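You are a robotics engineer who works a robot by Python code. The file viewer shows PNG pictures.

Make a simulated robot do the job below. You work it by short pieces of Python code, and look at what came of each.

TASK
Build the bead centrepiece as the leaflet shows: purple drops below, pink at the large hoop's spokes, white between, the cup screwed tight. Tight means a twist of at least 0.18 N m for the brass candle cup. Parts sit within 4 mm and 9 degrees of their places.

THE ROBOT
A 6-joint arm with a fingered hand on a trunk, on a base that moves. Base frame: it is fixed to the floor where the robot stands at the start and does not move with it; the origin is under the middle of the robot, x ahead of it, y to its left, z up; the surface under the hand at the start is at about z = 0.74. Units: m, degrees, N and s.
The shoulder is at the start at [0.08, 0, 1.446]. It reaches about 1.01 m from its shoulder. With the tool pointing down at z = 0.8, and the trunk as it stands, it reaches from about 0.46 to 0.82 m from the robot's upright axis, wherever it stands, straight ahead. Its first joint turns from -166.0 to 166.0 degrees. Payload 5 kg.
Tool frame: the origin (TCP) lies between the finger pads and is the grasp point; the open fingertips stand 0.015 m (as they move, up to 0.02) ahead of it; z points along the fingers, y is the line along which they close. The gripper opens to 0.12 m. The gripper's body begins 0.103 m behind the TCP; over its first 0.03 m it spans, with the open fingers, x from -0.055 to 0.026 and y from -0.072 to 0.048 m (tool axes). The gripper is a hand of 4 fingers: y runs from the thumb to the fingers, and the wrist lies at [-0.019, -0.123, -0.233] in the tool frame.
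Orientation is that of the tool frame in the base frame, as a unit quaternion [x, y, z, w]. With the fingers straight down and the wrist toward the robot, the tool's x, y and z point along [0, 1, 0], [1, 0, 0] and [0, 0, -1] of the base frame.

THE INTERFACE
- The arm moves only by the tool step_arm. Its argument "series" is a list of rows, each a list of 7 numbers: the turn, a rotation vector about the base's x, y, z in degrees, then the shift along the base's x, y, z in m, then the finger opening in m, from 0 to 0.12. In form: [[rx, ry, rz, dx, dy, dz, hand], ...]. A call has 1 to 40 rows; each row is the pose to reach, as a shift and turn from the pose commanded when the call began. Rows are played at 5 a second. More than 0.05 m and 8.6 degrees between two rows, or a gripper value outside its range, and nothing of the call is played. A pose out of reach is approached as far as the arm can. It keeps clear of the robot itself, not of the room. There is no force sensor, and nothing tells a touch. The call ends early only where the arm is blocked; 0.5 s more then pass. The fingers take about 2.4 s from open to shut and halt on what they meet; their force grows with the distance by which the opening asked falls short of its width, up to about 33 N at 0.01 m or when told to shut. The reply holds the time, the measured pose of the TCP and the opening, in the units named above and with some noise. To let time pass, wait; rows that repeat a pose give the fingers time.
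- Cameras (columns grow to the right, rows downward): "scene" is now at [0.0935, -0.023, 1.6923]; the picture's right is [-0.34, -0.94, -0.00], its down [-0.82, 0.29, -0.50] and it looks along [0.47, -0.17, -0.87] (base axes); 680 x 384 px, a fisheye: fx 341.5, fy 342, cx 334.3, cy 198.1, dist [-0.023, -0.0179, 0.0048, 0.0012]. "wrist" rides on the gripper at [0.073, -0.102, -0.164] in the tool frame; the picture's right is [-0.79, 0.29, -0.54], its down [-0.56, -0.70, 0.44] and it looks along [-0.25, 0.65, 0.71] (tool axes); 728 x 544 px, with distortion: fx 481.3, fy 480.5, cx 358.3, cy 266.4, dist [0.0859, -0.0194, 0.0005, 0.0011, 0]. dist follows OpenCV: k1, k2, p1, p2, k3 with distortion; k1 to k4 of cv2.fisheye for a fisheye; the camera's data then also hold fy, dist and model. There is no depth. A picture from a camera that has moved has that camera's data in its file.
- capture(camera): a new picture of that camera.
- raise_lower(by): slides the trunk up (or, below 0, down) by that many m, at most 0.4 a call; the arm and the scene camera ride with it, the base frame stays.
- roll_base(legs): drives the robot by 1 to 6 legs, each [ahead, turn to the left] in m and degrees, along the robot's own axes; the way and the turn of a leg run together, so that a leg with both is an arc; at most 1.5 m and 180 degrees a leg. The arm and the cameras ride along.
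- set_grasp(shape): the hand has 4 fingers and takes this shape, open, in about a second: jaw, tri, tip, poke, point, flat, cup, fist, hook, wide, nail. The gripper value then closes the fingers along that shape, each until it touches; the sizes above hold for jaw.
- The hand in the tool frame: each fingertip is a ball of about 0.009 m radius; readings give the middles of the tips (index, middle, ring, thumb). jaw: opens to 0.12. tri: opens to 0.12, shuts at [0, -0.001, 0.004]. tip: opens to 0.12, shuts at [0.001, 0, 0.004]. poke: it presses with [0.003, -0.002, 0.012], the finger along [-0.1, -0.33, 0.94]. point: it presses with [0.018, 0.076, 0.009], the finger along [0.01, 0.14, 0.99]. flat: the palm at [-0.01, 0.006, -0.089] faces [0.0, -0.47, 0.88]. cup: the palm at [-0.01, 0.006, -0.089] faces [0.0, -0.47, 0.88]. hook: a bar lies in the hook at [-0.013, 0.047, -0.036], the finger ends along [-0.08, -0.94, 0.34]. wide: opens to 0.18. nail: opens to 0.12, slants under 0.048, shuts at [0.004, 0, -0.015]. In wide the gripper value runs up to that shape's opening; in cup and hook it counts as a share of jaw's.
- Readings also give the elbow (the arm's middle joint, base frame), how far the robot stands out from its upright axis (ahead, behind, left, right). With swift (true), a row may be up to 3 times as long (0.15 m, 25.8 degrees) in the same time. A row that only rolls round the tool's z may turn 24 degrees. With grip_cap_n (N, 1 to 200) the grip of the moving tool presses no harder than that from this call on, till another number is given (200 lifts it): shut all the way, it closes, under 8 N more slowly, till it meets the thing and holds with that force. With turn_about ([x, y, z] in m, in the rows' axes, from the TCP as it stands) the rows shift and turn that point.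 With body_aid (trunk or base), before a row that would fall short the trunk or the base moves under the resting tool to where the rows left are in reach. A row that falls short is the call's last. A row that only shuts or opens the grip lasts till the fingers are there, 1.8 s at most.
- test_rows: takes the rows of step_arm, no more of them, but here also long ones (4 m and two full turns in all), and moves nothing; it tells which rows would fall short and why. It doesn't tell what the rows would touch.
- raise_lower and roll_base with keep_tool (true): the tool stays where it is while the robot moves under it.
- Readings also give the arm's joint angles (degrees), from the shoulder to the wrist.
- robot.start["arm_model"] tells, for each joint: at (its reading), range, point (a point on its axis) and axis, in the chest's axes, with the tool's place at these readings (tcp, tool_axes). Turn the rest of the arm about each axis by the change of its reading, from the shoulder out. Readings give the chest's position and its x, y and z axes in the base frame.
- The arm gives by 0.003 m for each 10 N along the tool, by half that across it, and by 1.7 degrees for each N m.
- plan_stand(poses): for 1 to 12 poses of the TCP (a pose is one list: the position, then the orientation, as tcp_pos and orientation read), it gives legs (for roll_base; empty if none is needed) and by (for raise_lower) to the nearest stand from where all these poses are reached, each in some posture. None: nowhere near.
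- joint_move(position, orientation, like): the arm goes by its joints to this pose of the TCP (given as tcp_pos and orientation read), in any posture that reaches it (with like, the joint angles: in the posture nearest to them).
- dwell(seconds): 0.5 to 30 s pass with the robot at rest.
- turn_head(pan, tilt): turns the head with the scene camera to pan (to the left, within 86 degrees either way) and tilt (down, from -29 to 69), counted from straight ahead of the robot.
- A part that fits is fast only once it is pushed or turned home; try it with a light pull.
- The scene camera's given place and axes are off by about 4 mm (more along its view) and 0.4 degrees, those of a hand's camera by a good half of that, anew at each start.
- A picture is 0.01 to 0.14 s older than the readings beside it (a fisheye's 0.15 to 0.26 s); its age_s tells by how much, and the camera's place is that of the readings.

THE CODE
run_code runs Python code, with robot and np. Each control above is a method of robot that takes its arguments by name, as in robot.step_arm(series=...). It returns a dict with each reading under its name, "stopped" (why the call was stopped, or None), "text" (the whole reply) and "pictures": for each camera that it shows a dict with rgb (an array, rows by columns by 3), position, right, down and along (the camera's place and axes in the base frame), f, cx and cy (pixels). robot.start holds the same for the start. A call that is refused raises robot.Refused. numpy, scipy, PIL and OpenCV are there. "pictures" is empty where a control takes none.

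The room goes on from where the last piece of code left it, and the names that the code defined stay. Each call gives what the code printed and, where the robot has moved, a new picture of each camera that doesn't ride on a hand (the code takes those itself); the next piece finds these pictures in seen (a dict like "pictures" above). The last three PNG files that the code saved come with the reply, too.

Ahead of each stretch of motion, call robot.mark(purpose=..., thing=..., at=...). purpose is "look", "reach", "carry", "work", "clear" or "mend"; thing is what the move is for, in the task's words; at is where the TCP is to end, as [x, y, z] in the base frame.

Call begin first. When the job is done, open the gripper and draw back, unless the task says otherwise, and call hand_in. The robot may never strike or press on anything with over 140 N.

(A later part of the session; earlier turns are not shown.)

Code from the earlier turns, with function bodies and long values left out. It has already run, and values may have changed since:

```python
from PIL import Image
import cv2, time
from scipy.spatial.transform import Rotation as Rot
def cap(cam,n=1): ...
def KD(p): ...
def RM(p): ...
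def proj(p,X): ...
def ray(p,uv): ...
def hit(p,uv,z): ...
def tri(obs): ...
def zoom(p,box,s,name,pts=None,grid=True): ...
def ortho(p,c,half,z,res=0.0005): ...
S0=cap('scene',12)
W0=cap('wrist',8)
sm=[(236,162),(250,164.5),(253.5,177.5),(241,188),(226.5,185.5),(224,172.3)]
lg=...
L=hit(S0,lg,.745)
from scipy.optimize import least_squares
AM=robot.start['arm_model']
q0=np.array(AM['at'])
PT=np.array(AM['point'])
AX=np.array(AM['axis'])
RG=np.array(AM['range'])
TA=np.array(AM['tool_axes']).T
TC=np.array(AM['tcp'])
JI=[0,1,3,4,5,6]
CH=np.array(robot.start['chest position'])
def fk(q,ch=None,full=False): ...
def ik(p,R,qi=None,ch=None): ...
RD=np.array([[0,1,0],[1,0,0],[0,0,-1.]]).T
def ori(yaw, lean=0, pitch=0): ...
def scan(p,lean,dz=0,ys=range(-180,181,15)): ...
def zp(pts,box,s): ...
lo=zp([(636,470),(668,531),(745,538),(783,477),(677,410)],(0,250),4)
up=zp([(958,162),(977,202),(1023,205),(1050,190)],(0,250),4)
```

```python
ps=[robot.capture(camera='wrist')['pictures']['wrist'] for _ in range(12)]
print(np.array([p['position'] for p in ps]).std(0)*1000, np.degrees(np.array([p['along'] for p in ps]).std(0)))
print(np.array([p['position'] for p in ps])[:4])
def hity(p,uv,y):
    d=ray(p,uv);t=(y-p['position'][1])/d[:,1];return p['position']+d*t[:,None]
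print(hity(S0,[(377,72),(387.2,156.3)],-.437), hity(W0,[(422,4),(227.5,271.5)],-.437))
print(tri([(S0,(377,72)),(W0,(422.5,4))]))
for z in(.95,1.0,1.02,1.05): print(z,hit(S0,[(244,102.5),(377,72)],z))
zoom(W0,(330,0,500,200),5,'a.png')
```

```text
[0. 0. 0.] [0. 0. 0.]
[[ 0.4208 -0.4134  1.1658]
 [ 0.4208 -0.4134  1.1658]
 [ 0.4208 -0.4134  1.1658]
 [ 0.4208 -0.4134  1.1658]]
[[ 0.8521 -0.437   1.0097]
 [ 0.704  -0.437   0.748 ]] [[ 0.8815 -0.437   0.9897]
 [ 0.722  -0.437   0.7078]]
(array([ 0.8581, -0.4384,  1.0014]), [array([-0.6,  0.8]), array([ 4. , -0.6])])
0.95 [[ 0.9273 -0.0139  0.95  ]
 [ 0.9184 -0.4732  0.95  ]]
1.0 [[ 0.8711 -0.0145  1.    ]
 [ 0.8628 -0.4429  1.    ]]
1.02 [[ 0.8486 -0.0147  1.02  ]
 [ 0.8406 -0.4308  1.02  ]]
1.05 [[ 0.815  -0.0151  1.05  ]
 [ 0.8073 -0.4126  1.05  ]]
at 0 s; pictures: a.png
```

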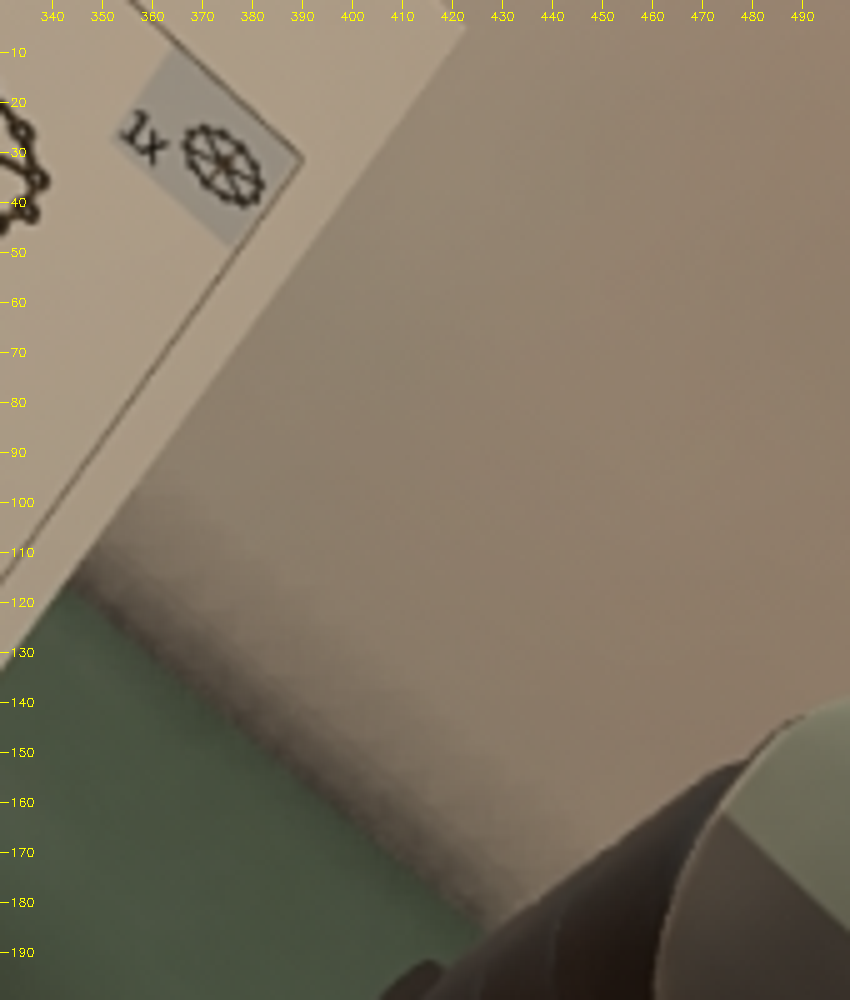

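```python
from scipy.interpolate import PchipInterpolator
class St: pass
st=St(); st.w=np.array([.5232,-.4865,1.002,0,0,0,.12]); st.rd={k:v for k,v in robot.start.items() if k not in('pictures','text','arm_model')}
st.log=[]
def plan(wps,v=.04,w=7.0,start=None,ramp=2.0):
    W=np.array([st.w if start is None else start]+[np.array(x,float) for x in wps])
    def cost(a,b):
        ang=np.degrees(Rot.from_matrix(ori(*b[3:6])@ori(*a[3:6]).T).magnitude())
        return max(np.linalg.norm(b[:3]-a[:3])/v,ang/w,abs(b[6]-a[6])/.012,1e-3)
    s=np.r_[0,np.cumsum([cost(W[i],W[i+1]) for i in range(len(W)-1)])]
    if len(W)==2: f=lambda x: W[0]+np.outer(np.atleast_1d(x)/s[-1],W[1]-W[0])
    else: f=PchipInterpolator(s,W)
    ss=np.linspace(0,s[-1],240);D=f(ss)
    c=np.r_[0,np.cumsum([max(cost(D[i],D[i+1]),1e-3) for i in range(len(D)-1)])]
    L=c[-1];ta=min(ramp,np.sqrt(L*ramp));T=L/(ta/ramp)+ta;n=max(int(np.ceil(T)),1)
    t=np.arange(1,n+1)*T/n;vm=ta/ramp
    x=np.where(t<ta,.5*t*t/ramp,np.where(t>T-ta,L-.5*(T-t)**2/ramp,.5*ta*ta/ramp+vm*(t-ta)))
    out=f(np.interp(x,c,ss));out[-1]=W[-1]
    return out
def torows(P,w0):
    R0=ori(*w0[3:6])
    return [list(np.degrees(Rot.from_matrix(ori(*p[3:6])@R0.T).as_rotvec()))+list(p[:3]-w0[:3])+[float(np.clip(p[6],0,.18))] for p in P]
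def upd(r,show=True):
    st.rd={k:v for k,v in r.items() if k not in('pictures','text')}
    st.p=np.array(r['tcp_pos']);st.R=Rot.from_quat(r['orientation']).as_matrix()
    st.e=(st.p-st.w[:3]);st.er=np.degrees(Rot.from_matrix(st.R@ori(*st.w[3:6]).T).as_rotvec())
    if show: print('t',r['time_s'],'tcp',st.p,'err mm',(st.e*1000).round(1),'deg',st.er.round(2),'grip',r['grip_width'],'chest',r['chest position'][2],'stopped',r['stopped'])
    return r
def play(P,show=True,**kw):
    P=np.array(P)
    for i in range(0,len(P),40):
        ch=P[i:i+40]
        r=robot.step_arm(series=[[float(x) for x in row] for row in torows(ch,st.w)],**kw)
        st.w=ch[-1].copy();upd(r,show)
        if r['stopped']:
            print(r['text']);raise RuntimeError('stopped: '+str(r['stopped']))
    return r
def go(wps,v=.04,w=7.0,show=True,**kw): return play(plan(wps,v,w),show,**kw)
def W(p,yaw,lean=0,g=None,pitch=0): return np.array([*p,yaw,lean,pitch,st.w[6] if g is None else g],float)
POST=np.array([.528,-.433])
def hand_pts(g):
    h=g/2
    L=[((.001,h+.009,.004),.009),((.005,h*.6+.035,-.02),.01),((.008,h*.3+.046,-.045),.01),((.01,.0425,-.068),.012),
       ((.001,-h-.009,.004),.009),((.004,-h*.8-.025,-.025),.011),((.008,-h*.4-.04,-.055),.013),((.012,-.04,-.09),.016),
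       ((-.014,.025,-.026),.01),((-.036,.022,-.028),.01),((-.036,-.005,-.04),.01),((-.036,.04,-.07),.012),((-.045,.0,-.09),.014),((-.042,-.04,-.115),.016),((-.012,0,-.09),.016),((.01,0,-.09),.016),
       ((-.015,-.06,-.145),.04),((-.017,-.09,-.19),.045),((-.019,-.123,-.233),.055),((.073,-.102,-.164),.03)]
    return np.array([a for a,b in L]),np.array([b for a,b in L])
def dbox(X,lo,hi):
    d=np.maximum(np.maximum(np.array(lo)-X,X-np.array(hi)),0);return np.linalg.norm(d,axis=1)
def dcyl(X,c,r,z0,z1):
    a=np.maximum(np.linalg.norm(X[:,:2]-c,axis=1)-r,0);b=np.maximum(np.maximum(z0-X[:,2],X[:,2]-z1),0);return np.hypot(a,b)
def dleaf(X):
    o=np.array([.70,0,.742]);u=np.array([.158,0,.258]);Lh=np.linalg.norm(u);u/=Lh;n=np.array([u[2],0,-u[0]])
    Y=np.c_[(X-o)@u,X[:,1],(X-o)@n];return dbox(Y,(0,-.44,0),(Lh,-.01,.006))
OBS={'table':lambda X:dbox(X,(.41,-.67,0),(1.08,.56,.74)),'rack':lambda X:dbox(X,(.492,-.195,.74),(.65,.113,.886)),'leaf':dleaf,
     'post':lambda X:np.minimum.reduce([dcyl(X,POST,.006,.74,1.012),dcyl(X,POST,.01,.982,1.0),dcyl(X,POST,.018,.878,.897)])}
def check(P,dz=0,skip=(),qi=None,verbose=True):
    q=np.array(st.rd['joint angles'] if qi is None else qi,float);ch=np.array(st.rd['chest position'])+[0,0,dz];best={};worst=0;Q=[]
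    for i,p in enumerate(P):
        R=ori(*p[3:6]);q,e=ik(p[:3],R,q,ch);worst=max(worst,e);Q.append(q)
        _,_,pts=fk(q,ch,True);H,r=hand_pts(p[6]);X=H@R.T+p[:3]
        F=np.array([pts[3]+(pts[5]-pts[3])*t for t in np.linspace(0,1,7)]);X=np.r_[X,F];r=np.r_[r,np.full(7,.055)]
        for k,f in OBS.items():
            if k in skip: continue
            d=f(X)-r;j=d.argmin()
            if k not in best or d[j]<best[k][0]: best[k]=(round(float(d[j]),4),i,int(j))
    Q=np.array(Q)
    if verbose: print('n',len(P),'ik',round(worst,3),best,'qmin',Q.min(0).round(0),'qmax',Q.max(0).round(0))
    return q
P=plan([W((.53,-.47,1.06),-5,-2,.11),W((.56,-.36,1.10),-25,-8,.1),W((.64,-.1,1.08),-60,-20,.085),W((.76,.075,1.02),-85,-28,.075),W((.808,.075,.99),-91,-30,.07)])
q=check(P)
P2=plan([W((.808,.073,.757),-91,-30,.06)],start=W((.808,.075,.87),-91,-30,.07))
check(P2,-.12,qi=q)
print(robot.test_rows(series=torows(P,st.w))['text'])
```

```text
n 21 ik 0.0 {'table': (0.238, 20, 0), 'rack': (0.1452, 18, 9), 'leaf': (0.0443, 20, 0), 'post': (0.059, 0, 8)} qmin [ -19.   17.    0.   61.  -45. -102.  -50.] qmax [ 57.  40.   0. 122.  30. -88. 116.]
n 5 ik 0.0 {'table': (0.005, 4, 0), 'rack': (0.0319, 4, 17), 'leaf': (0.0187, 1, 2), 'post': (0.4847, 1, 11)} qmin [-19.  39.   0.  36. -47. -87. 118.] qmax [-18.  43.   0.  60. -45. -72. 132.]
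every row is in reach
fingertips at the last pose, as now bent (base frame): [[0.816, 0.007, 0.991], [0.797, 0.006, 0.979], [0.776, 0.006, 0.972], [0.81, 0.144, 0.988]]
at 0 s; pictures: scene
```

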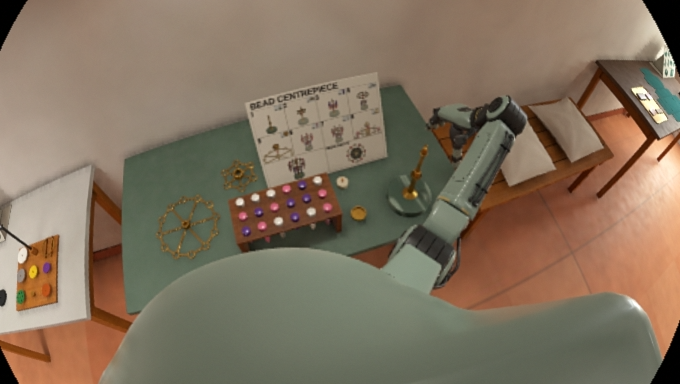

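```python
R_=Rot.from_quat(robot.start['orientation']).as_matrix()
CT=R_.T@(W0['position']-np.array(robot.start['tcp_pos']));CR=R_.T@RM(W0)
print(CT,CR.T)
def vcam(w):
    R=ori(*w[3:6]);p=dict(W0);p['position']=w[:3]+R@CT;M=R@CR;p['right'],p['down'],p['along']=M.T;return p
T={'post':(.528,-.433,1.0),'cup':(.521,-.252,.77),'candle':(.652,-.25,.76),'rack':(.57,-.04,.87),'leaf':(.78,-.15,.87),'small':(.808,.073,.75)}
for i,p in enumerate(P):
    c=vcam(p);print(i,p[:5].round(2),{k:tuple(proj(c,x)[0].round().astype(int).tolist()) for k,x in T.items() if 0<proj(c,x)[0][0]<728 and 0<proj(c,x)[0][1]<544})
robot.mark(purpose='reach',thing='small hoop',at=[.808,.073,.757])
r=upd(robot.set_grasp(shape='tip'));print(r['fingertips'])
W1=cap('wrist',3);Image.fromarray(W1['rgb']).save('w.png')
S1=cap('scene',4);zoom(S1,(400,80,540,200),7,'a.png')
```

```text
[ 0.0731 -0.1024 -0.1638] [[-0.7888  0.2882 -0.5428]
 [-0.5606 -0.6994  0.4434]
 [-0.2519  0.654   0.7133]]
0 [ 0.52 -0.49  1.01 -0.48 -0.23] {'post': (241, 303), 'candle': (3, 185)}
1 [ 0.53 -0.48  1.04 -2.43 -1.04] {'post': (225, 343)}
2 [ 0.53 -0.46  1.07 -7.68 -2.9 ] {'post': (239, 404), 'candle': (2, 274)}
3 [  0.54  -0.42   1.09 -14.19  -4.82] {'post': (290, 453), 'candle': (22, 329)}
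4 [  0.55  -0.39   1.1  -20.53  -6.64] {'post': (351, 481), 'candle': (53, 374)}
5 [  0.56  -0.35   1.1  -26.6   -8.52] {'post': (418, 490), 'candle': (94, 408)}
6 [  0.57  -0.31   1.1  -32.18 -10.36] {'post': (482, 484), 'candle': (139, 431), 'leaf': (9, 250)}
7 [  0.58  -0.27   1.1  -37.39 -12.14] {'post': (540, 466), 'candle': (186, 444), 'leaf': (47, 281)}
8 [  0.59  -0.24   1.09 -42.33 -13.87] {'post': (590, 439), 'candle': (232, 449), 'leaf': (89, 303)}
9 [  0.6   -0.2    1.09 -47.13 -15.56] {'post': (633, 406), 'candle': (275, 447), 'leaf': (131, 317)}
10 [  0.62  -0.16   1.09 -51.86 -17.23] {'post': (668, 369), 'candle': (316, 439), 'leaf': (173, 325)}
11 [  0.63  -0.12   1.08 -56.64 -18.87] {'post': (696, 328), 'cup': (441, 539), 'candle': (353, 428), 'leaf': (212, 328)}
12 [  0.64  -0.09   1.08 -61.48 -20.48] {'post': (716, 286), 'cup': (484, 510), 'candle': (387, 412), 'leaf': (249, 326)}
13 [  0.66  -0.05   1.07 -65.68 -21.85] {'cup': (520, 478), 'candle': (416, 393), 'leaf': (283, 317), 'small': (45, 525)}
14 [  0.68  -0.02   1.07 -69.52 -23.07] {'cup': (550, 445), 'candle': (442, 372), 'leaf': (315, 303), 'small': (99, 520)}
15 [  0.69   0.02   1.06 -73.31 -24.27] {'cup': (576, 412), 'candle': (465, 349), 'rack': (500, 542), 'leaf': (344, 287), 'small': (150, 511)}
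16 [  0.71   0.05   1.04 -77.37 -25.55] {'cup': (600, 377), 'candle': (486, 326), 'rack': (553, 500), 'leaf': (371, 270), 'small': (199, 502)}
17 [  0.74   0.07   1.03 -82.11 -27.06] {'cup': (622, 343), 'candle': (506, 302), 'rack': (606, 461), 'leaf': (395, 253), 'small': (246, 499)}
18 [  0.78   0.08   1.01 -87.17 -28.72] {'cup': (647, 317), 'candle': (525, 286), 'rack': (667, 438), 'leaf': (418, 244), 'small': (289, 513)}
19 [  0.8    0.08   1.   -90.07 -29.69] {'cup': (668, 300), 'candle': (541, 275), 'rack': (715, 423), 'leaf': (437, 237), 'small': (322, 522)}
20 [  0.81   0.08   0.99 -91.   -30.  ] {'cup': (675, 294), 'candle': (547, 271), 'leaf': (444, 234), 'small': (334, 524)}
t 0.9 tcp [ 0.5231 -0.4866  1.0021] err mm [-0.1 -0.1  0.1] deg [0. 0. 0.] grip 0.1159 chest 1.4458 stopped None
[[0.0003, 0.0646, 0.0053], [-0.0115, -0.004, -0.0502], [-0.0324, -0.0081, -0.063], [0.0, -0.0701, 0.0017]]
at 1 s; pictures: scene, w.png, a.png
```

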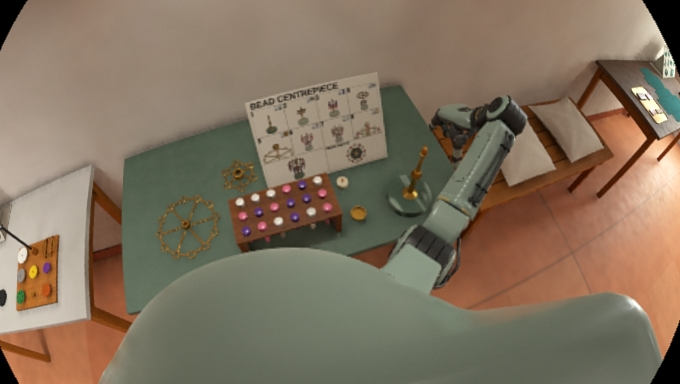

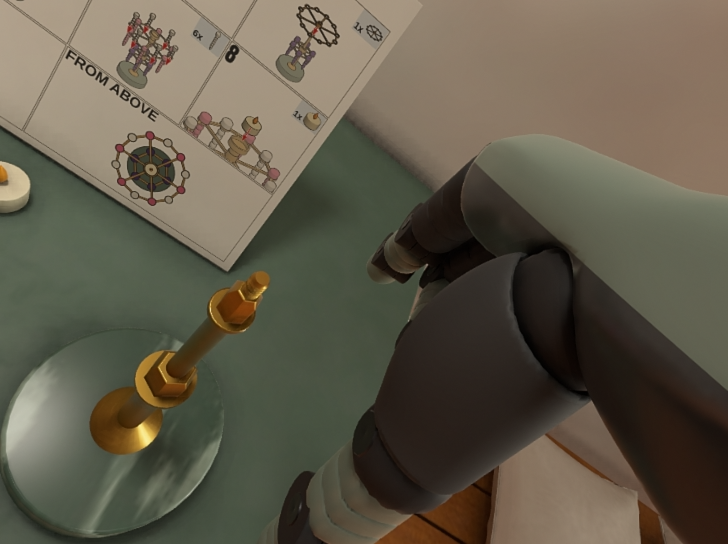

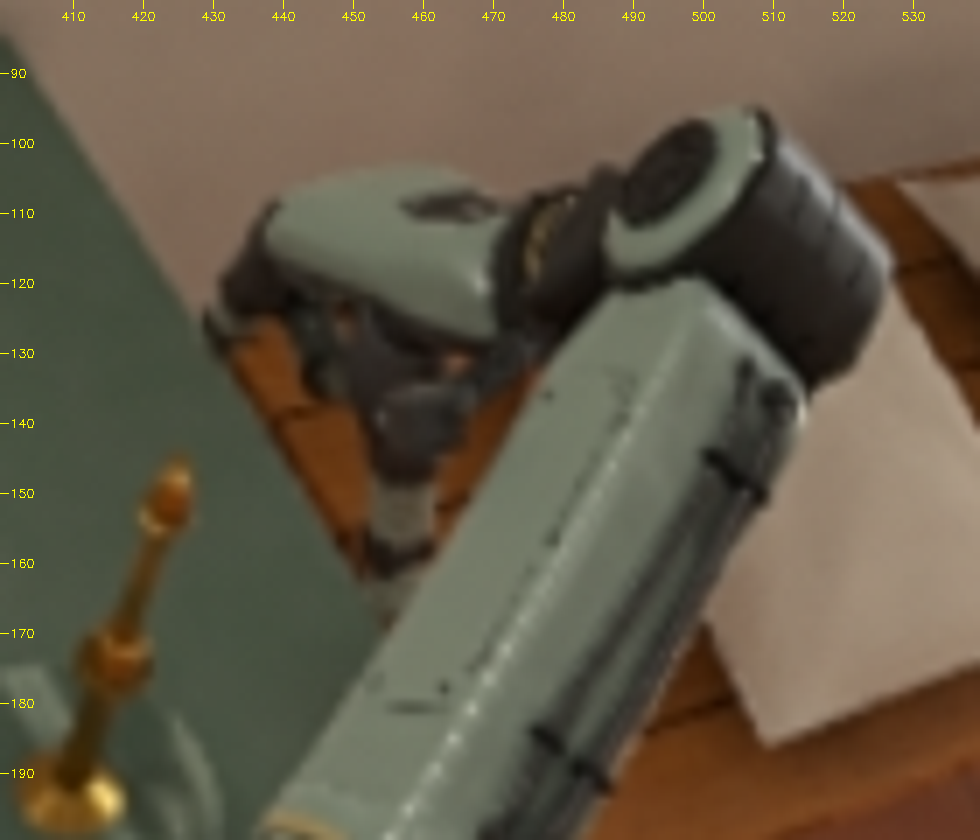

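```python
PICS={'W0':W0}
def snap(name,n=3,save=None):
    p=cap('wrist',n);p['w']=st.w.copy();p['tp']=st.p.copy();p['tR']=st.R.copy();PICS[name]=p
    if save: Image.fromarray(p['rgb']).save(save)
    return p
robot.mark(purpose='reach',thing='small hoop',at=[.808,.073,.757])
go([W((.53,-.47,1.06),-5,-2,.11),W((.54,-.43,1.085),-12,-4,.105)])
snap('a1',save='a.png')
go([W((.57,-.31,1.10),-32,-10,.095),W((.63,-.12,1.08),-57,-19,.085)])
snap('a2',save='b.png')
go([W((.70,.03,1.05),-75,-25,.078),W((.808,.075,.99),-91,-30,.07)])
snap('a3',save='c.png')
print(st.rd)
```

```text
t 2.4 tcp [ 0.5408 -0.4317  1.0853] err mm [ 0.8 -1.7  0.3] deg [-0.1  -0.06 -0.02] grip 0.108 chest 1.4458 stopped None
t 5.0 tcp [ 0.6303 -0.1209  1.0789] err mm [ 0.3 -0.9 -1.1] deg [-0.22  0.09 -0.16] grip 0.0878 chest 1.4458 stopped None
t 7.5 tcp [0.8083 0.0759 0.9911] err mm [0.3 0.9 1.1] deg [0.13 0.2  0.08] grip 0.0706 chest 1.4458 stopped None
{'stopped': None, 'time_s': 7.5, 'tcp_pos': [0.8083, 0.0759, 0.9911], 'orientation': [0.966, -0.008, 0.257, 0.001], 'grip_width': 0.0706, 'shape': 'tip', 'fingertips': [[0.0, 0.044, 0.0041], [-0.0114, -0.0037, -0.0564], [-0.0324, -0.0081, -0.0651], [-0.0002, -0.0448, 0.0037]], 'joint angles': [-18.7, 39.6, 0.0, 61.4, -44.3, -87.9, 116.1], 'elbow': [0.3525, 0.0918, 1.156], "joints allow a turn about the tool's z of": [60.0, -270.0], 'trunk travel left (down, up)': [-0.725, 0.115], 'robot x, y, heading': [-0.0007, 0.0015, -0.2], 'stands out': [0.825, 0.296, 0.338, 0.338], 'chest position': [-0.0009, -0.0013, 1.4458], 'chest axes': [[1.0, 0.0, 0.0001], [0.0, 1.0, 0.0001], [-0.0001, -0.0001, 1.0]], 'head pan, tilt': [-19.7, 60.0]}
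at 7 s; pictures: scene, a.png, b.png, c.png
```

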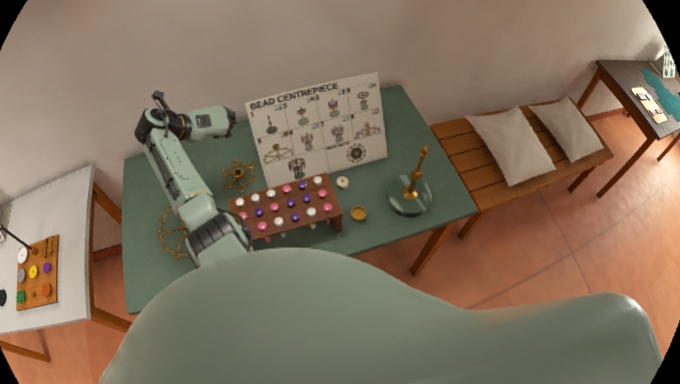

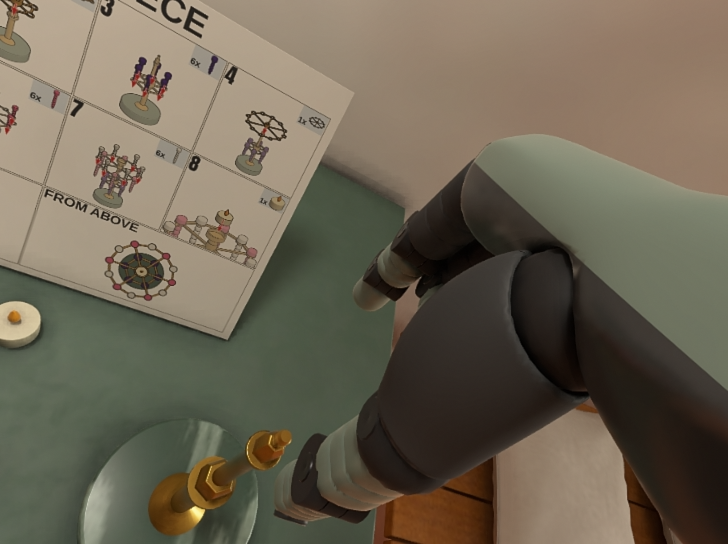

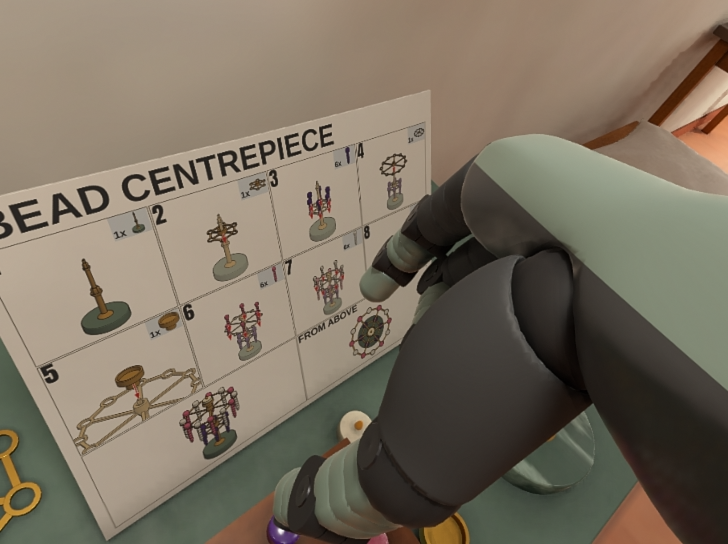

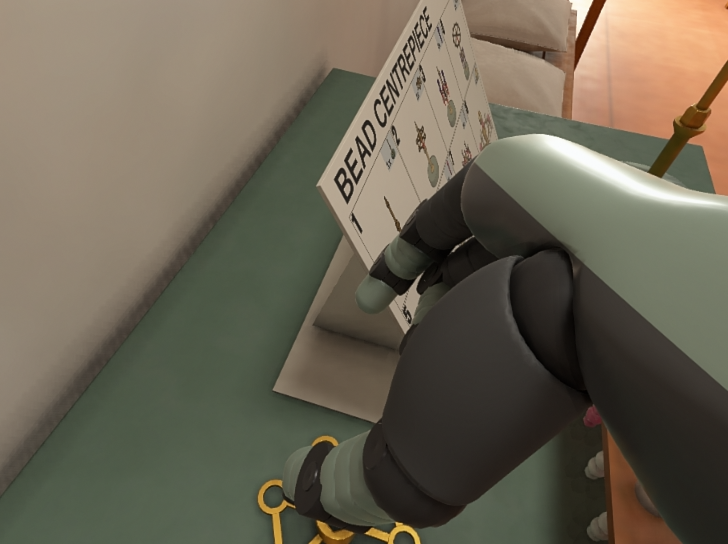

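```python
print(tri([(S0,(244,102.5)),(PICS['a3'],(317,184))]))
print(hit(PICS['a2'],(108,539),.745))
zoom(PICS['a2'],(0,160,380,480),3.6,'a.png')
zoom(PICS['a3'],(230,400,440,544),5,'b.png')
```

```text
(array([ 0.8571, -0.0139,  1.0099]), [array([-0.1,  0.7]), array([-1.8, -3.6])])
[[ 0.7062 -0.0179  0.745 ]]
at 7 s; pictures: a.png, b.png
```

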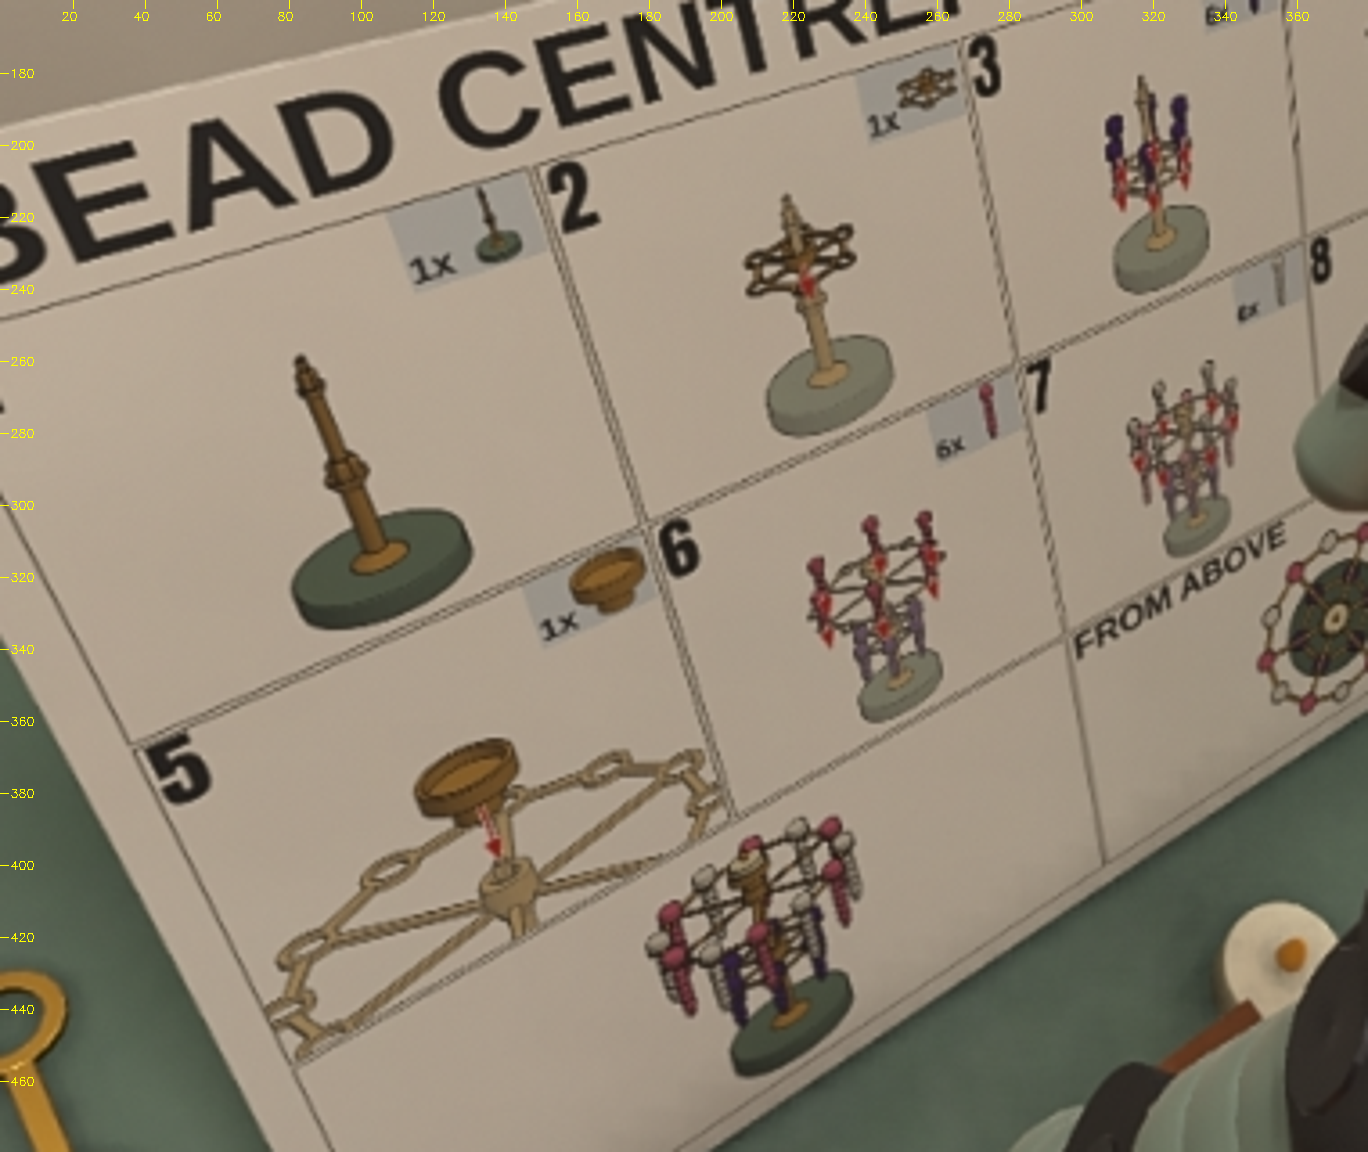

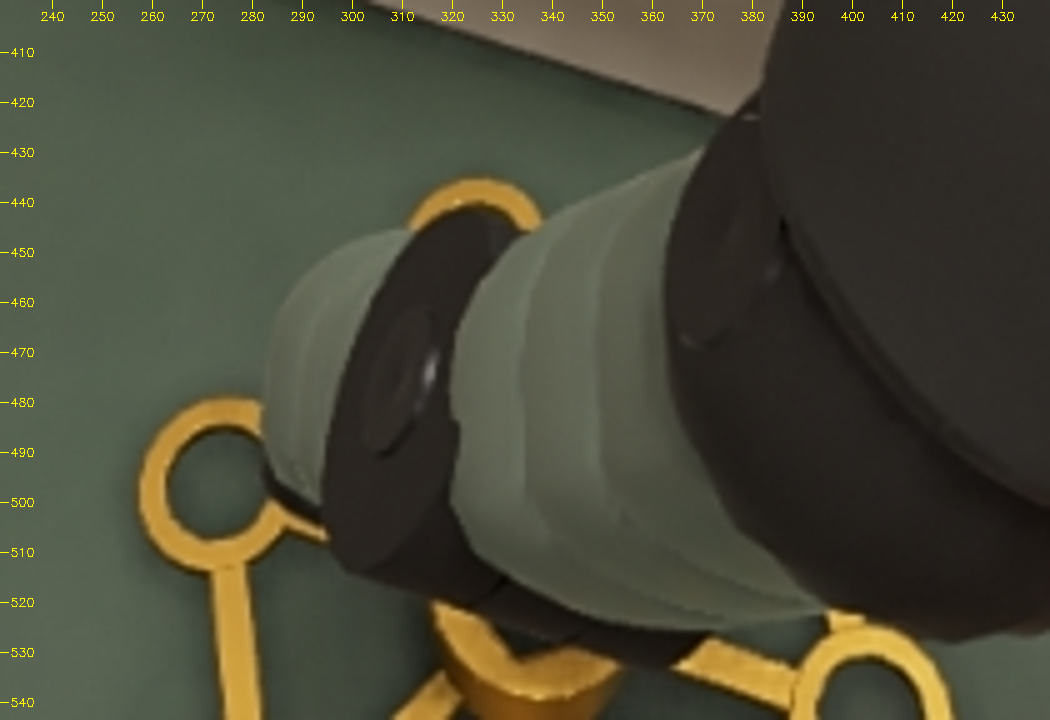

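```python
def trunk(by):
    r=robot.raise_lower(by=by);st.w[2]+=by;return upd(r)
trunk(-.12)
snap('a4',save='a.png')
go([W((.808,.074,.80),-91,-30,.064)],v=.03)
snap('a5',save='b.png')
zoom(PICS['a5'],(200,280,480,544),4,'c.png')
```

```text
t 9.4 tcp [0.8089 0.0773 0.8712] err mm [0.9 2.3 1.2] deg [0.24 0.2  0.11] grip 0.0706 chest 1.3264 stopped None
t 10.7 tcp [0.809  0.0761 0.801 ] err mm [1.  2.1 1. ] deg [0.13 0.2  0.08] grip 0.0646 chest 1.3264 stopped None
at 11 s; pictures: scene, a.png, b.png, c.png
```

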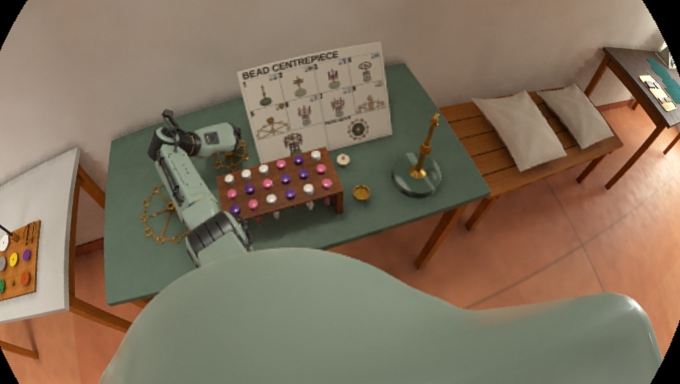

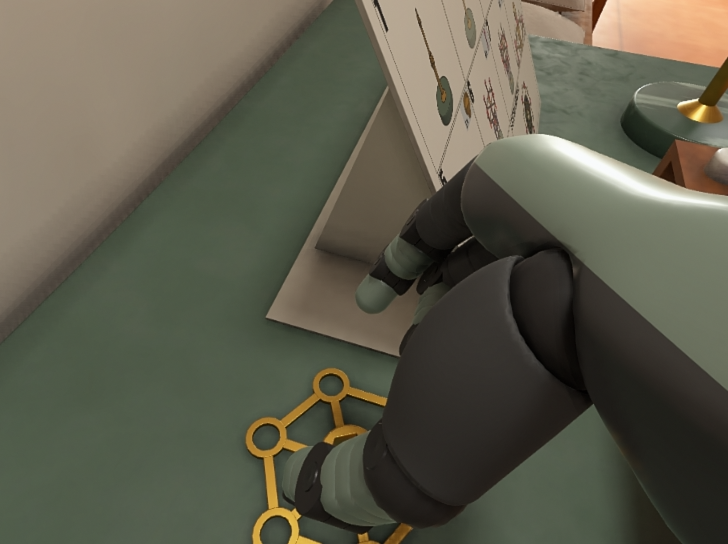

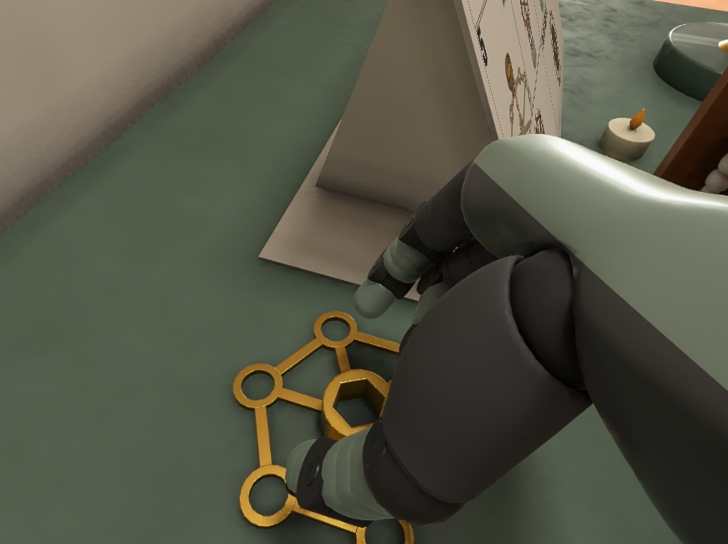

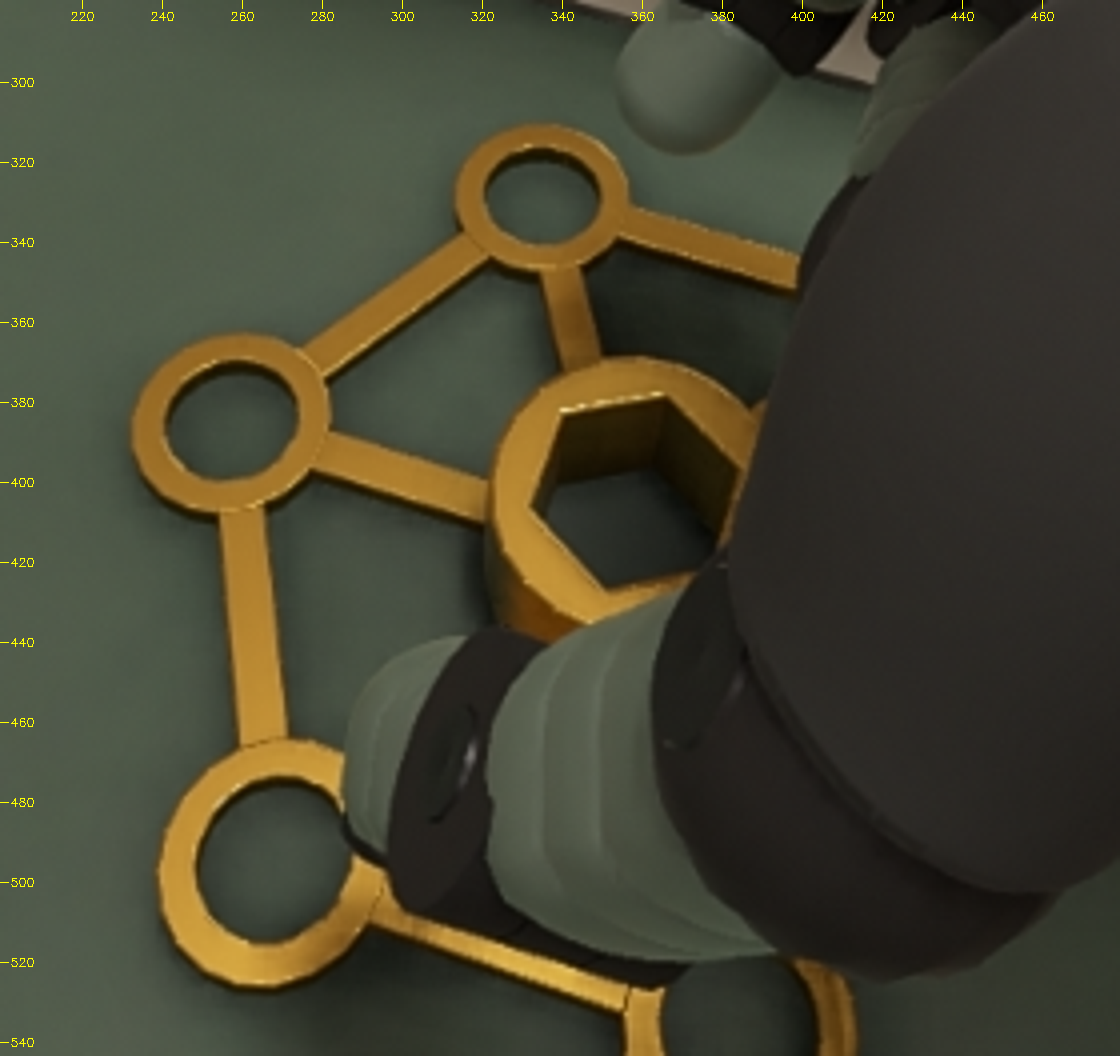

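```python
def gray(p): return cv2.cvtColor(p['rgb'],cv2.COLOR_RGB2GRAY).astype(np.float32)
LO=np.array([.703,-.014,.747]);LU=np.array([.154,0,.262]);LU/=np.linalg.norm(LU);LV=np.array([0,-1.,0])
def leafXYZ(c,r,res=.0005,H=620): return LO+np.multiply.outer(c*res,LV)+np.multiply.outer((H-r)*res,LU)
# hand mask (pixels that may show the hand)
HM=np.zeros((544,728),np.uint8);cv2.fillPoly(HM,[np.array([(728,185),(640,160),(540,120),(470,135),(400,200),(345,280),(345,325),(385,335),(365,410),(280,430),(255,544),(728,544)])],1)
def leafimg(p):
    cc,rr=np.meshgrid(np.arange(860),np.arange(620));X=leafXYZ(cc,rr)
    uv=proj(p,X.reshape(-1,3)).reshape(620,860,2).astype(np.float32)
    ok=cv2.remap((1-HM).astype(np.float32),uv[...,0],uv[...,1],cv2.INTER_NEAREST,borderValue=0)
    return cv2.remap(gray(p),uv[...,0],uv[...,1],cv2.INTER_CUBIC),ok
LI={k:leafimg(PICS[k]) for k in('W0','a1','a2','a3','a4')}
ref,okr=LI['a2']
tracks=[]
def match(ref,img,ok,c,r,h=22,s=22):
    if min(c,r)<h+s or c>=860-h-s or r>=620-h-s: return None
    if ok[r-h-4:r+h+5,c-h-4:c+h+5].min()<.5: return None
    t=ref[r-h:r+h+1,c-h:c+h+1];m=cv2.matchTemplate(img[r-h-s:r+h+s+1,c-h-s:c+h+s+1],t,cv2.TM_CCOEFF_NORMED)
    _,mx,_,(x,y)=cv2.minMaxLoc(m)
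    if mx<.85 or x in(0,2*s) or y in(0,2*s): return None
    dx=(m[y,x-1]-m[y,x+1])/(2*(m[y,x-1]-2*m[y,x]+m[y,x+1]));dy=(m[y-1,x]-m[y+1,x])/(2*(m[y-1,x]-2*m[y,x]+m[y+1,x]))
    return c+x-s+dx,r+y-s+dy
for rk in('a2','a1'):
    ref,okr=LI[rk];ref=cv2.GaussianBlur(ref,(0,0),1.2)
    pts=cv2.goodFeaturesToTrack(ref,70,.05,25,mask=cv2.erode(okr.astype(np.uint8),np.ones((55,55))),blockSize=15)
    for c,r in pts.reshape(-1,2).astype(int):
        tr={rk:proj(PICS[rk],leafXYZ(np.array(c),np.array(r)))[0]}
        for k in LI:
            if k==rk: continue
            m=match(ref,cv2.GaussianBlur(LI[k][0],(0,0),1.2),LI[k][1],c,r)
            if m: tr[k]=proj(PICS[k],leafXYZ(np.array(m[0]),np.array(m[1])))[0]
        if len(tr)>1: tracks.append(tr)
from collections import Counter
print(len(tracks),Counter(k for t in tracks for k in t))
def corr(p,d):
    q=dict(p);M=RM(p);q['position']=p['position']+M@d[:3]*1e-3;M=M@Rot.from_rotvec(np.radians(d[3:6])).as_matrix();q['right'],q['down'],q['along']=M.T;return q
for k,p in PICS.items():
    if 'tR' in p: print(k,p['tR'].T@(p['position']-p['tp']),p['age_s'])
im=np.vstack([np.hstack([LI[k][0]*LI[k][1] for k in ks]) for ks in(('a1','a2'),('a3','a4'))]);Image.fromarray(im.clip(0,255).astype(np.uint8)).resize((860,620)).save('a.png')
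```

```text
120 Counter({'a2': 88, 'a1': 88, 'a3': 63, 'W0': 60, 'a4': 11})
a1 [ 0.0735 -0.1023 -0.1644] 0.044
a2 [ 0.0737 -0.1004 -0.1637] 0.021
a3 [ 0.0739 -0.102  -0.1649] 0.02
a4 [ 0.0736 -0.1016 -0.1647] 0.034
a5 [ 0.0721 -0.102  -0.1647] 0.019
at 11 s; pictures: a.png
```

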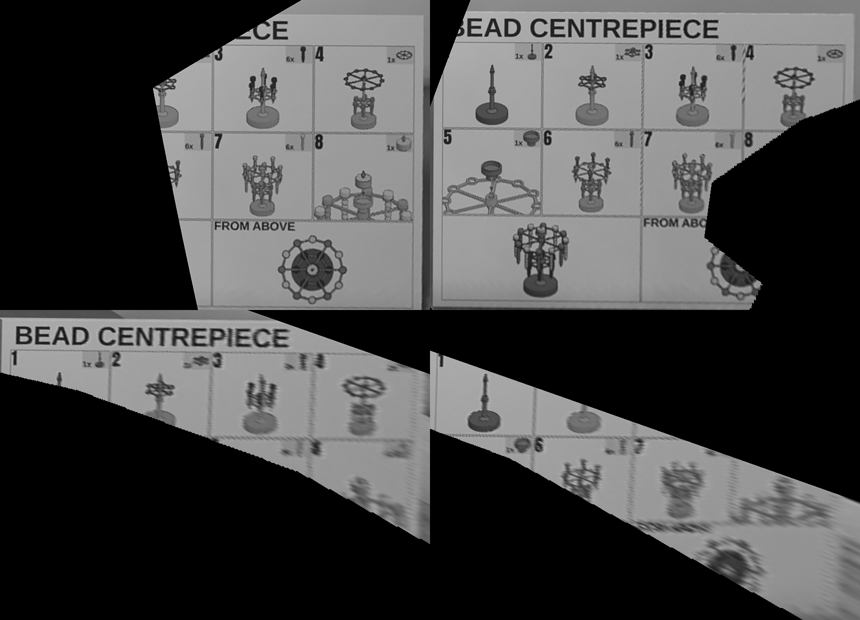

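```python
from scipy.ndimage import map_coordinates, gaussian_filter
def chan(p,mode):
    key='_'+mode
    if key not in p:
        f=p['rgb'].astype(np.float32)
        im={'brass':f[...,0]-.8*f[...,1],'gray':f.mean(2),'red':f[...,0]}[mode];p[key]=gaussian_filter(im,.6)
    return p[key]
def edge_search(p,uv,nrm,mode,rng,sign=0):
    t=np.arange(-rng,rng+.01,.25);S=uv[:,None,:]+nrm[:,None,:]*t[None,:,None]
    if mode=='rgb':
        if '_rgbf' not in p: p['_rgbf']=[gaussian_filter(p['rgb'][...,c].astype(np.float32),.6) for c in range(3)]
        g=np.sqrt(sum(np.gradient(map_coordinates(c,[S[...,1],S[...,0]],order=3,mode='nearest'),axis=1)**2 for c in p['_rgbf']))*4
    else:
        v=map_coordinates(chan(p,mode),[S[...,1],S[...,0]],order=3,mode='nearest');g=np.gradient(v,axis=1)*4
        g=np.abs(g) if sign==0 else g*sign
    j=g.argmax(1);ok=(j>0)&(j<len(t)-1)&(uv[:,0]>2)&(uv[:,0]<725)&(uv[:,1]>2)&(uv[:,1]<541)
    return uv+nrm*t[j][:,None],g[np.arange(len(j)),j]*ok
def circ(c,r,a): return np.c_[c[0]+r*np.cos(a),c[1]+r*np.sin(a),np.full(len(a),c[2])]
def fit_circle(p,c,r,mode='brass',sign=-1,rngs=(5,3,2),a=None,thr=4,fixr=False):
    # circle in the level plane z=c[2]; sign: gradient along the outward normal
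    a=np.linspace(0,2*np.pi,72,endpoint=False) if a is None else a;c=np.array(c,float)
    for rng in rngs:
        uv=proj(p,circ(c,r,a));tg=proj(p,circ(c,r,a+.01))-uv;n=np.c_[tg[:,1],-tg[:,0]];n/=np.linalg.norm(n,axis=1,keepdims=True)
        n*=np.sign(((uv-proj(p,c))*n).sum(1))[:,None]
        e,g=edge_search(p,uv,n,mode,rng,sign);k=g>max(thr,.3*np.percentile(g,80))
        if k.sum()<8: return c,r,9,0,uv
        X=hit(p,e[k],c[2])
        f=lambda x:(np.linalg.norm(X[:,:2]-x[:2],axis=1)-(r if fixr else x[2]))*1000
        s=least_squares(f,[c[0],c[1],r],loss='cauchy',f_scale=.2);c[:2]=s.x[:2];r=r if fixr else s.x[2]
    return c,r,np.median(np.abs(s.fun)),int(k.sum()),e[k]
ey={'a5':{0:(259,385),1:(334.5,329),5:(267,494)},'a4':{0:(266,437),1:(331,385),5:(276,529)},'a3':{0:(274,496),1:(325,450)},'a2':{}}
EY={}
for k,d in ey.items():
    for i,uv in d.items():
        c,r,res,n,e=fit_circle(PICS[k],hit(PICS[k],uv,.744)[0],.0135);print(k,i,c,round(r,4),round(res,2),n)
        if n>25: EY.setdefault(i,{})[k]=proj(PICS[k],c)[0]
zoom(PICS['a2'],(0,415,60,544),6,'a.png');zoom(PICS['a1'],(130,410,310,544),6,'b.png')
```

```text
a5 0 [0.8587 0.0694 0.744 ] 0.0128 0.02 60
a5 1 [0.8307 0.0227 0.744 ] 0.0128 0.02 59
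a5 5 [0.8321 0.1169 0.744 ] 0.0127 0.02 53
a4 0 [0.8603 0.0686 0.744 ] 0.0128 0.03 60
a4 1 [0.8323 0.0217 0.744 ] 0.0128 0.03 60
a4 5 [0.8337 0.1162 0.744 ] 0.0127 0.02 35
a3 0 [0.8611 0.0675 0.744 ] 0.0128 0.03 50
a3 1 [0.8329 0.0207 0.744 ] 0.0129 0.03 29
at 11 s; pictures: a.png, b.png
```

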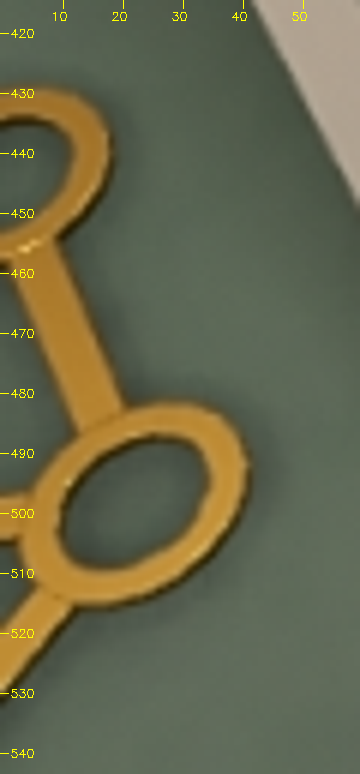

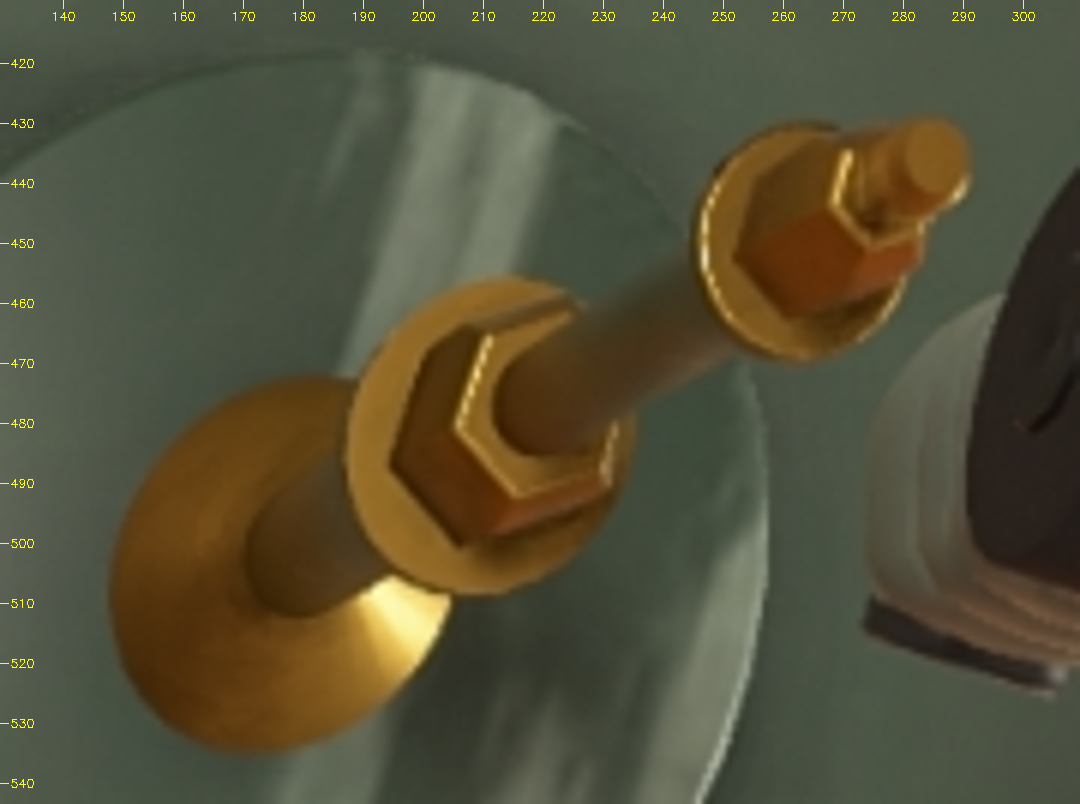

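```python
c,r,res,n,e=fit_circle(PICS['a2'],hit(PICS['a2'],(22,498),.744)[0],.0128);print(c,r,res,n);EY[2]={'a2':proj(PICS['a2'],c)[0]}
c,r,res,n,e=fit_circle(PICS['a2'],hit(PICS['a2'],(0,444),.744)[0],.0128);print(c,r,res,n);EY[1]['a2']=proj(PICS['a2'],c)[0]
PO={}
for nm,z,rr,obs in(('cone',.775,.025,{'W0':(126,420),'a1':(176,503)}),('loc',.882,.018,{'W0':(165.5,378.5),'a1':(211,482)}),('upc',.986,.01,{'W0':(231.5,309.5),'a1':(263,449.5)})):
    for k,uv in obs.items():
        c,r,res,n,e=fit_circle(PICS[k],hit(PICS[k],uv,z)[0],rr);print(nm,k,c,round(r,4),round(res,2),n);PO.setdefault(nm,{})[k]=proj(PICS[k],c)[0]
PO['top']={'W0':np.array([262.1,277.8]),'a1':np.array([285.3,436.3])}
PO['hx1']={'W0':np.array([158.2,366.8]),'a1':np.array([205.6,480.3])}
PO['hx2']={'W0':np.array([166.7,382.6]),'a1':np.array([215.5,492.3])}
extra=[v for v in EY.values() if len(v)>1]+list(PO.values())
def BA(tracks,sp=.3,sr=.1,pri=(2.5,.25),weights=None,verbose=True):
    keys=sorted({k for t in tracks for k in t});nk=len(keys)
    idx={k:np.array([i for i,t in enumerate(tracks) if k in t]) for k in keys};uvs={k:np.array([t[k] for t in tracks if k in t]) for k in keys}
    wt=np.ones(len(tracks)) if weights is None else np.array(weights)
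    def cams(x): return {k:corr(pert(PICS[k],x[6+6*j:12+6*j]),x[:6]) for j,k in enumerate(keys)}
    def pts(C):
        A=np.zeros((len(tracks),3,3));b=np.zeros((len(tracks),3))
        for k in keys:
            d=ray(C[k],uvs[k]);M=np.eye(3)-d[:,:,None]*d[:,None,:];A[idx[k]]+=M;b[idx[k]]+=M@C[k]['position']
        return np.linalg.solve(A,b[...,None])[...,0]
    def f(x):
        C=cams(x);X=pts(C)
        r=[((proj(C[k],X[idx[k]])-uvs[k])/.4*wt[idx[k],None]).ravel() for k in keys]
        r=np.concatenate(r);r=np.sign(r)*np.sqrt(2*np.log1p(r*r/2))
        return np.r_[r,x[:3]/pri[0],x[3:6]/pri[1],(x[6:].reshape(-1,6)/np.r_[[sp]*3,[sr]*3]).ravel()]
    s=least_squares(f,np.zeros(6+6*nk),x_scale=np.r_[[1,1,1,.1,.1,.1]*(nk+1)],diff_step=None,jac='3-point')
    cov=np.linalg.inv(s.jac.T@s.jac);C=cams(s.x);X=pts(C)
    if verbose:
        print('mount',s.x[:6].round(2),'+-',np.sqrt(np.diag(cov))[:6].round(2))
        for j,k in enumerate(keys): print(k,s.x[6+6*j:12+6*j].round(2),'px',np.median(np.abs(proj(C[k],X[idx[k]])-uvs[k])).round(2))
    return s.x[:6],C,X
def pert(p,d):
    # reading noise: shift in mm and a turn about the TCP, base axes
    q=dict(p);M=RM(p);tcp=p['position']-M@CR.T@CT;Rr=Rot.from_rotvec(np.radians(d[3:6])).as_matrix()
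    q['position']=tcp+d[:3]*1e-3+Rr@(p['position']-tcp);q['right'],q['down'],q['along']=(Rr@M).T;return q
allt=tracks+extra;wts=[.7]*len(tracks)+[2]*len(extra)
d,C,X=BA(allt,weights=wts);print(X[len(tracks):])
d2,C2,X2=BA(allt,sp=.01,sr=.003,weights=wts);print(X2[len(tracks):])
```

```text
[0.7769 0.0215 0.744 ] 0.01279610644112796 0.026647444627977968 59
[0.8315 0.0209 0.744 ] 0.012930174615820033 0.01527636371171856 29
cone W0 [ 0.5279 -0.4336  0.775 ] 0.0233 0.15 64
cone a1 [ 0.5294 -0.4326  0.775 ] 0.0235 0.02 54
loc W0 [ 0.5264 -0.4331  0.882 ] 0.0165 0.05 60
loc a1 [ 0.5288 -0.4319  0.882 ] 0.0166 0.01 62
upc W0 [ 0.5249 -0.4331  0.986 ] 0.0099 0.08 56
upc a1 [ 0.5283 -0.4317  0.986 ] 0.0101 0.12 56
mount [ 1.39  0.64 -0.64 -0.19  0.07 -0.03] +- [1.46 1.42 2.3  0.12 0.1  0.14]
W0 [-0.03 -0.1   0.05  0.07  0.04 -0.07] px 0.04
a1 [ 0.05  0.11 -0.2  -0.01 -0.01  0.  ] px 0.04
a2 [-0.01 -0.08  0.29 -0.    0.04 -0.  ] px 0.03
a3 [-0.3   0.18 -0.2  -0.03  0.06  0.02] px 0.04
a4 [-0.25 -0.08 -0.07 -0.    0.05 -0.01] px 0.04
a5 [ 0.55 -0.05  0.14 -0.02 -0.07  0.03] px 0.06
[[ 0.8587  0.0679  0.7382]
 [ 0.83    0.021   0.7396]
 [ 0.8322  0.1157  0.7349]
 [ 0.5287 -0.4362  0.7672]
 [ 0.5289 -0.4359  0.873 ]
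 [ 0.5291 -0.4361  0.978 ]
 [ 0.529  -0.4356  1.0103]
 [ 0.5251 -0.4274  0.891 ]
 [ 0.5189 -0.4356  0.8935]]
mount [ 1.59  0.35 -3.78 -0.18  0.06  0.09] +- [0.83 0.66 1.91 0.07 0.06 0.07]
W0 [ 0. -0.  0. -0. -0. -0.] px 0.07
a1 [-0.  0. -0.  0.  0.  0.] px 0.05
a2 [-0. -0.  0. -0. -0. -0.] px 0.08
a3 [-0.  0. -0.  0.  0.  0.] px 0.07
a4 [-0. -0. -0. -0.  0.  0.] px 0.06
a5 [ 0.  0.  0.  0. -0.  0.] px 0.85
[[ 0.8597  0.0681  0.7365]
 [ 0.83    0.0227  0.742 ]
 [ 0.8334  0.1154  0.728 ]
 [ 0.5276 -0.4351  0.7679]
 [ 0.5277 -0.4349  0.8744]
 [ 0.5278 -0.4351  0.9798]
 [ 0.5276 -0.4347  1.0122]
 [ 0.5238 -0.4263  0.8924]
 [ 0.5176 -0.4346  0.8949]]
at 11 s; pictures: none, as the robot has not moved
```

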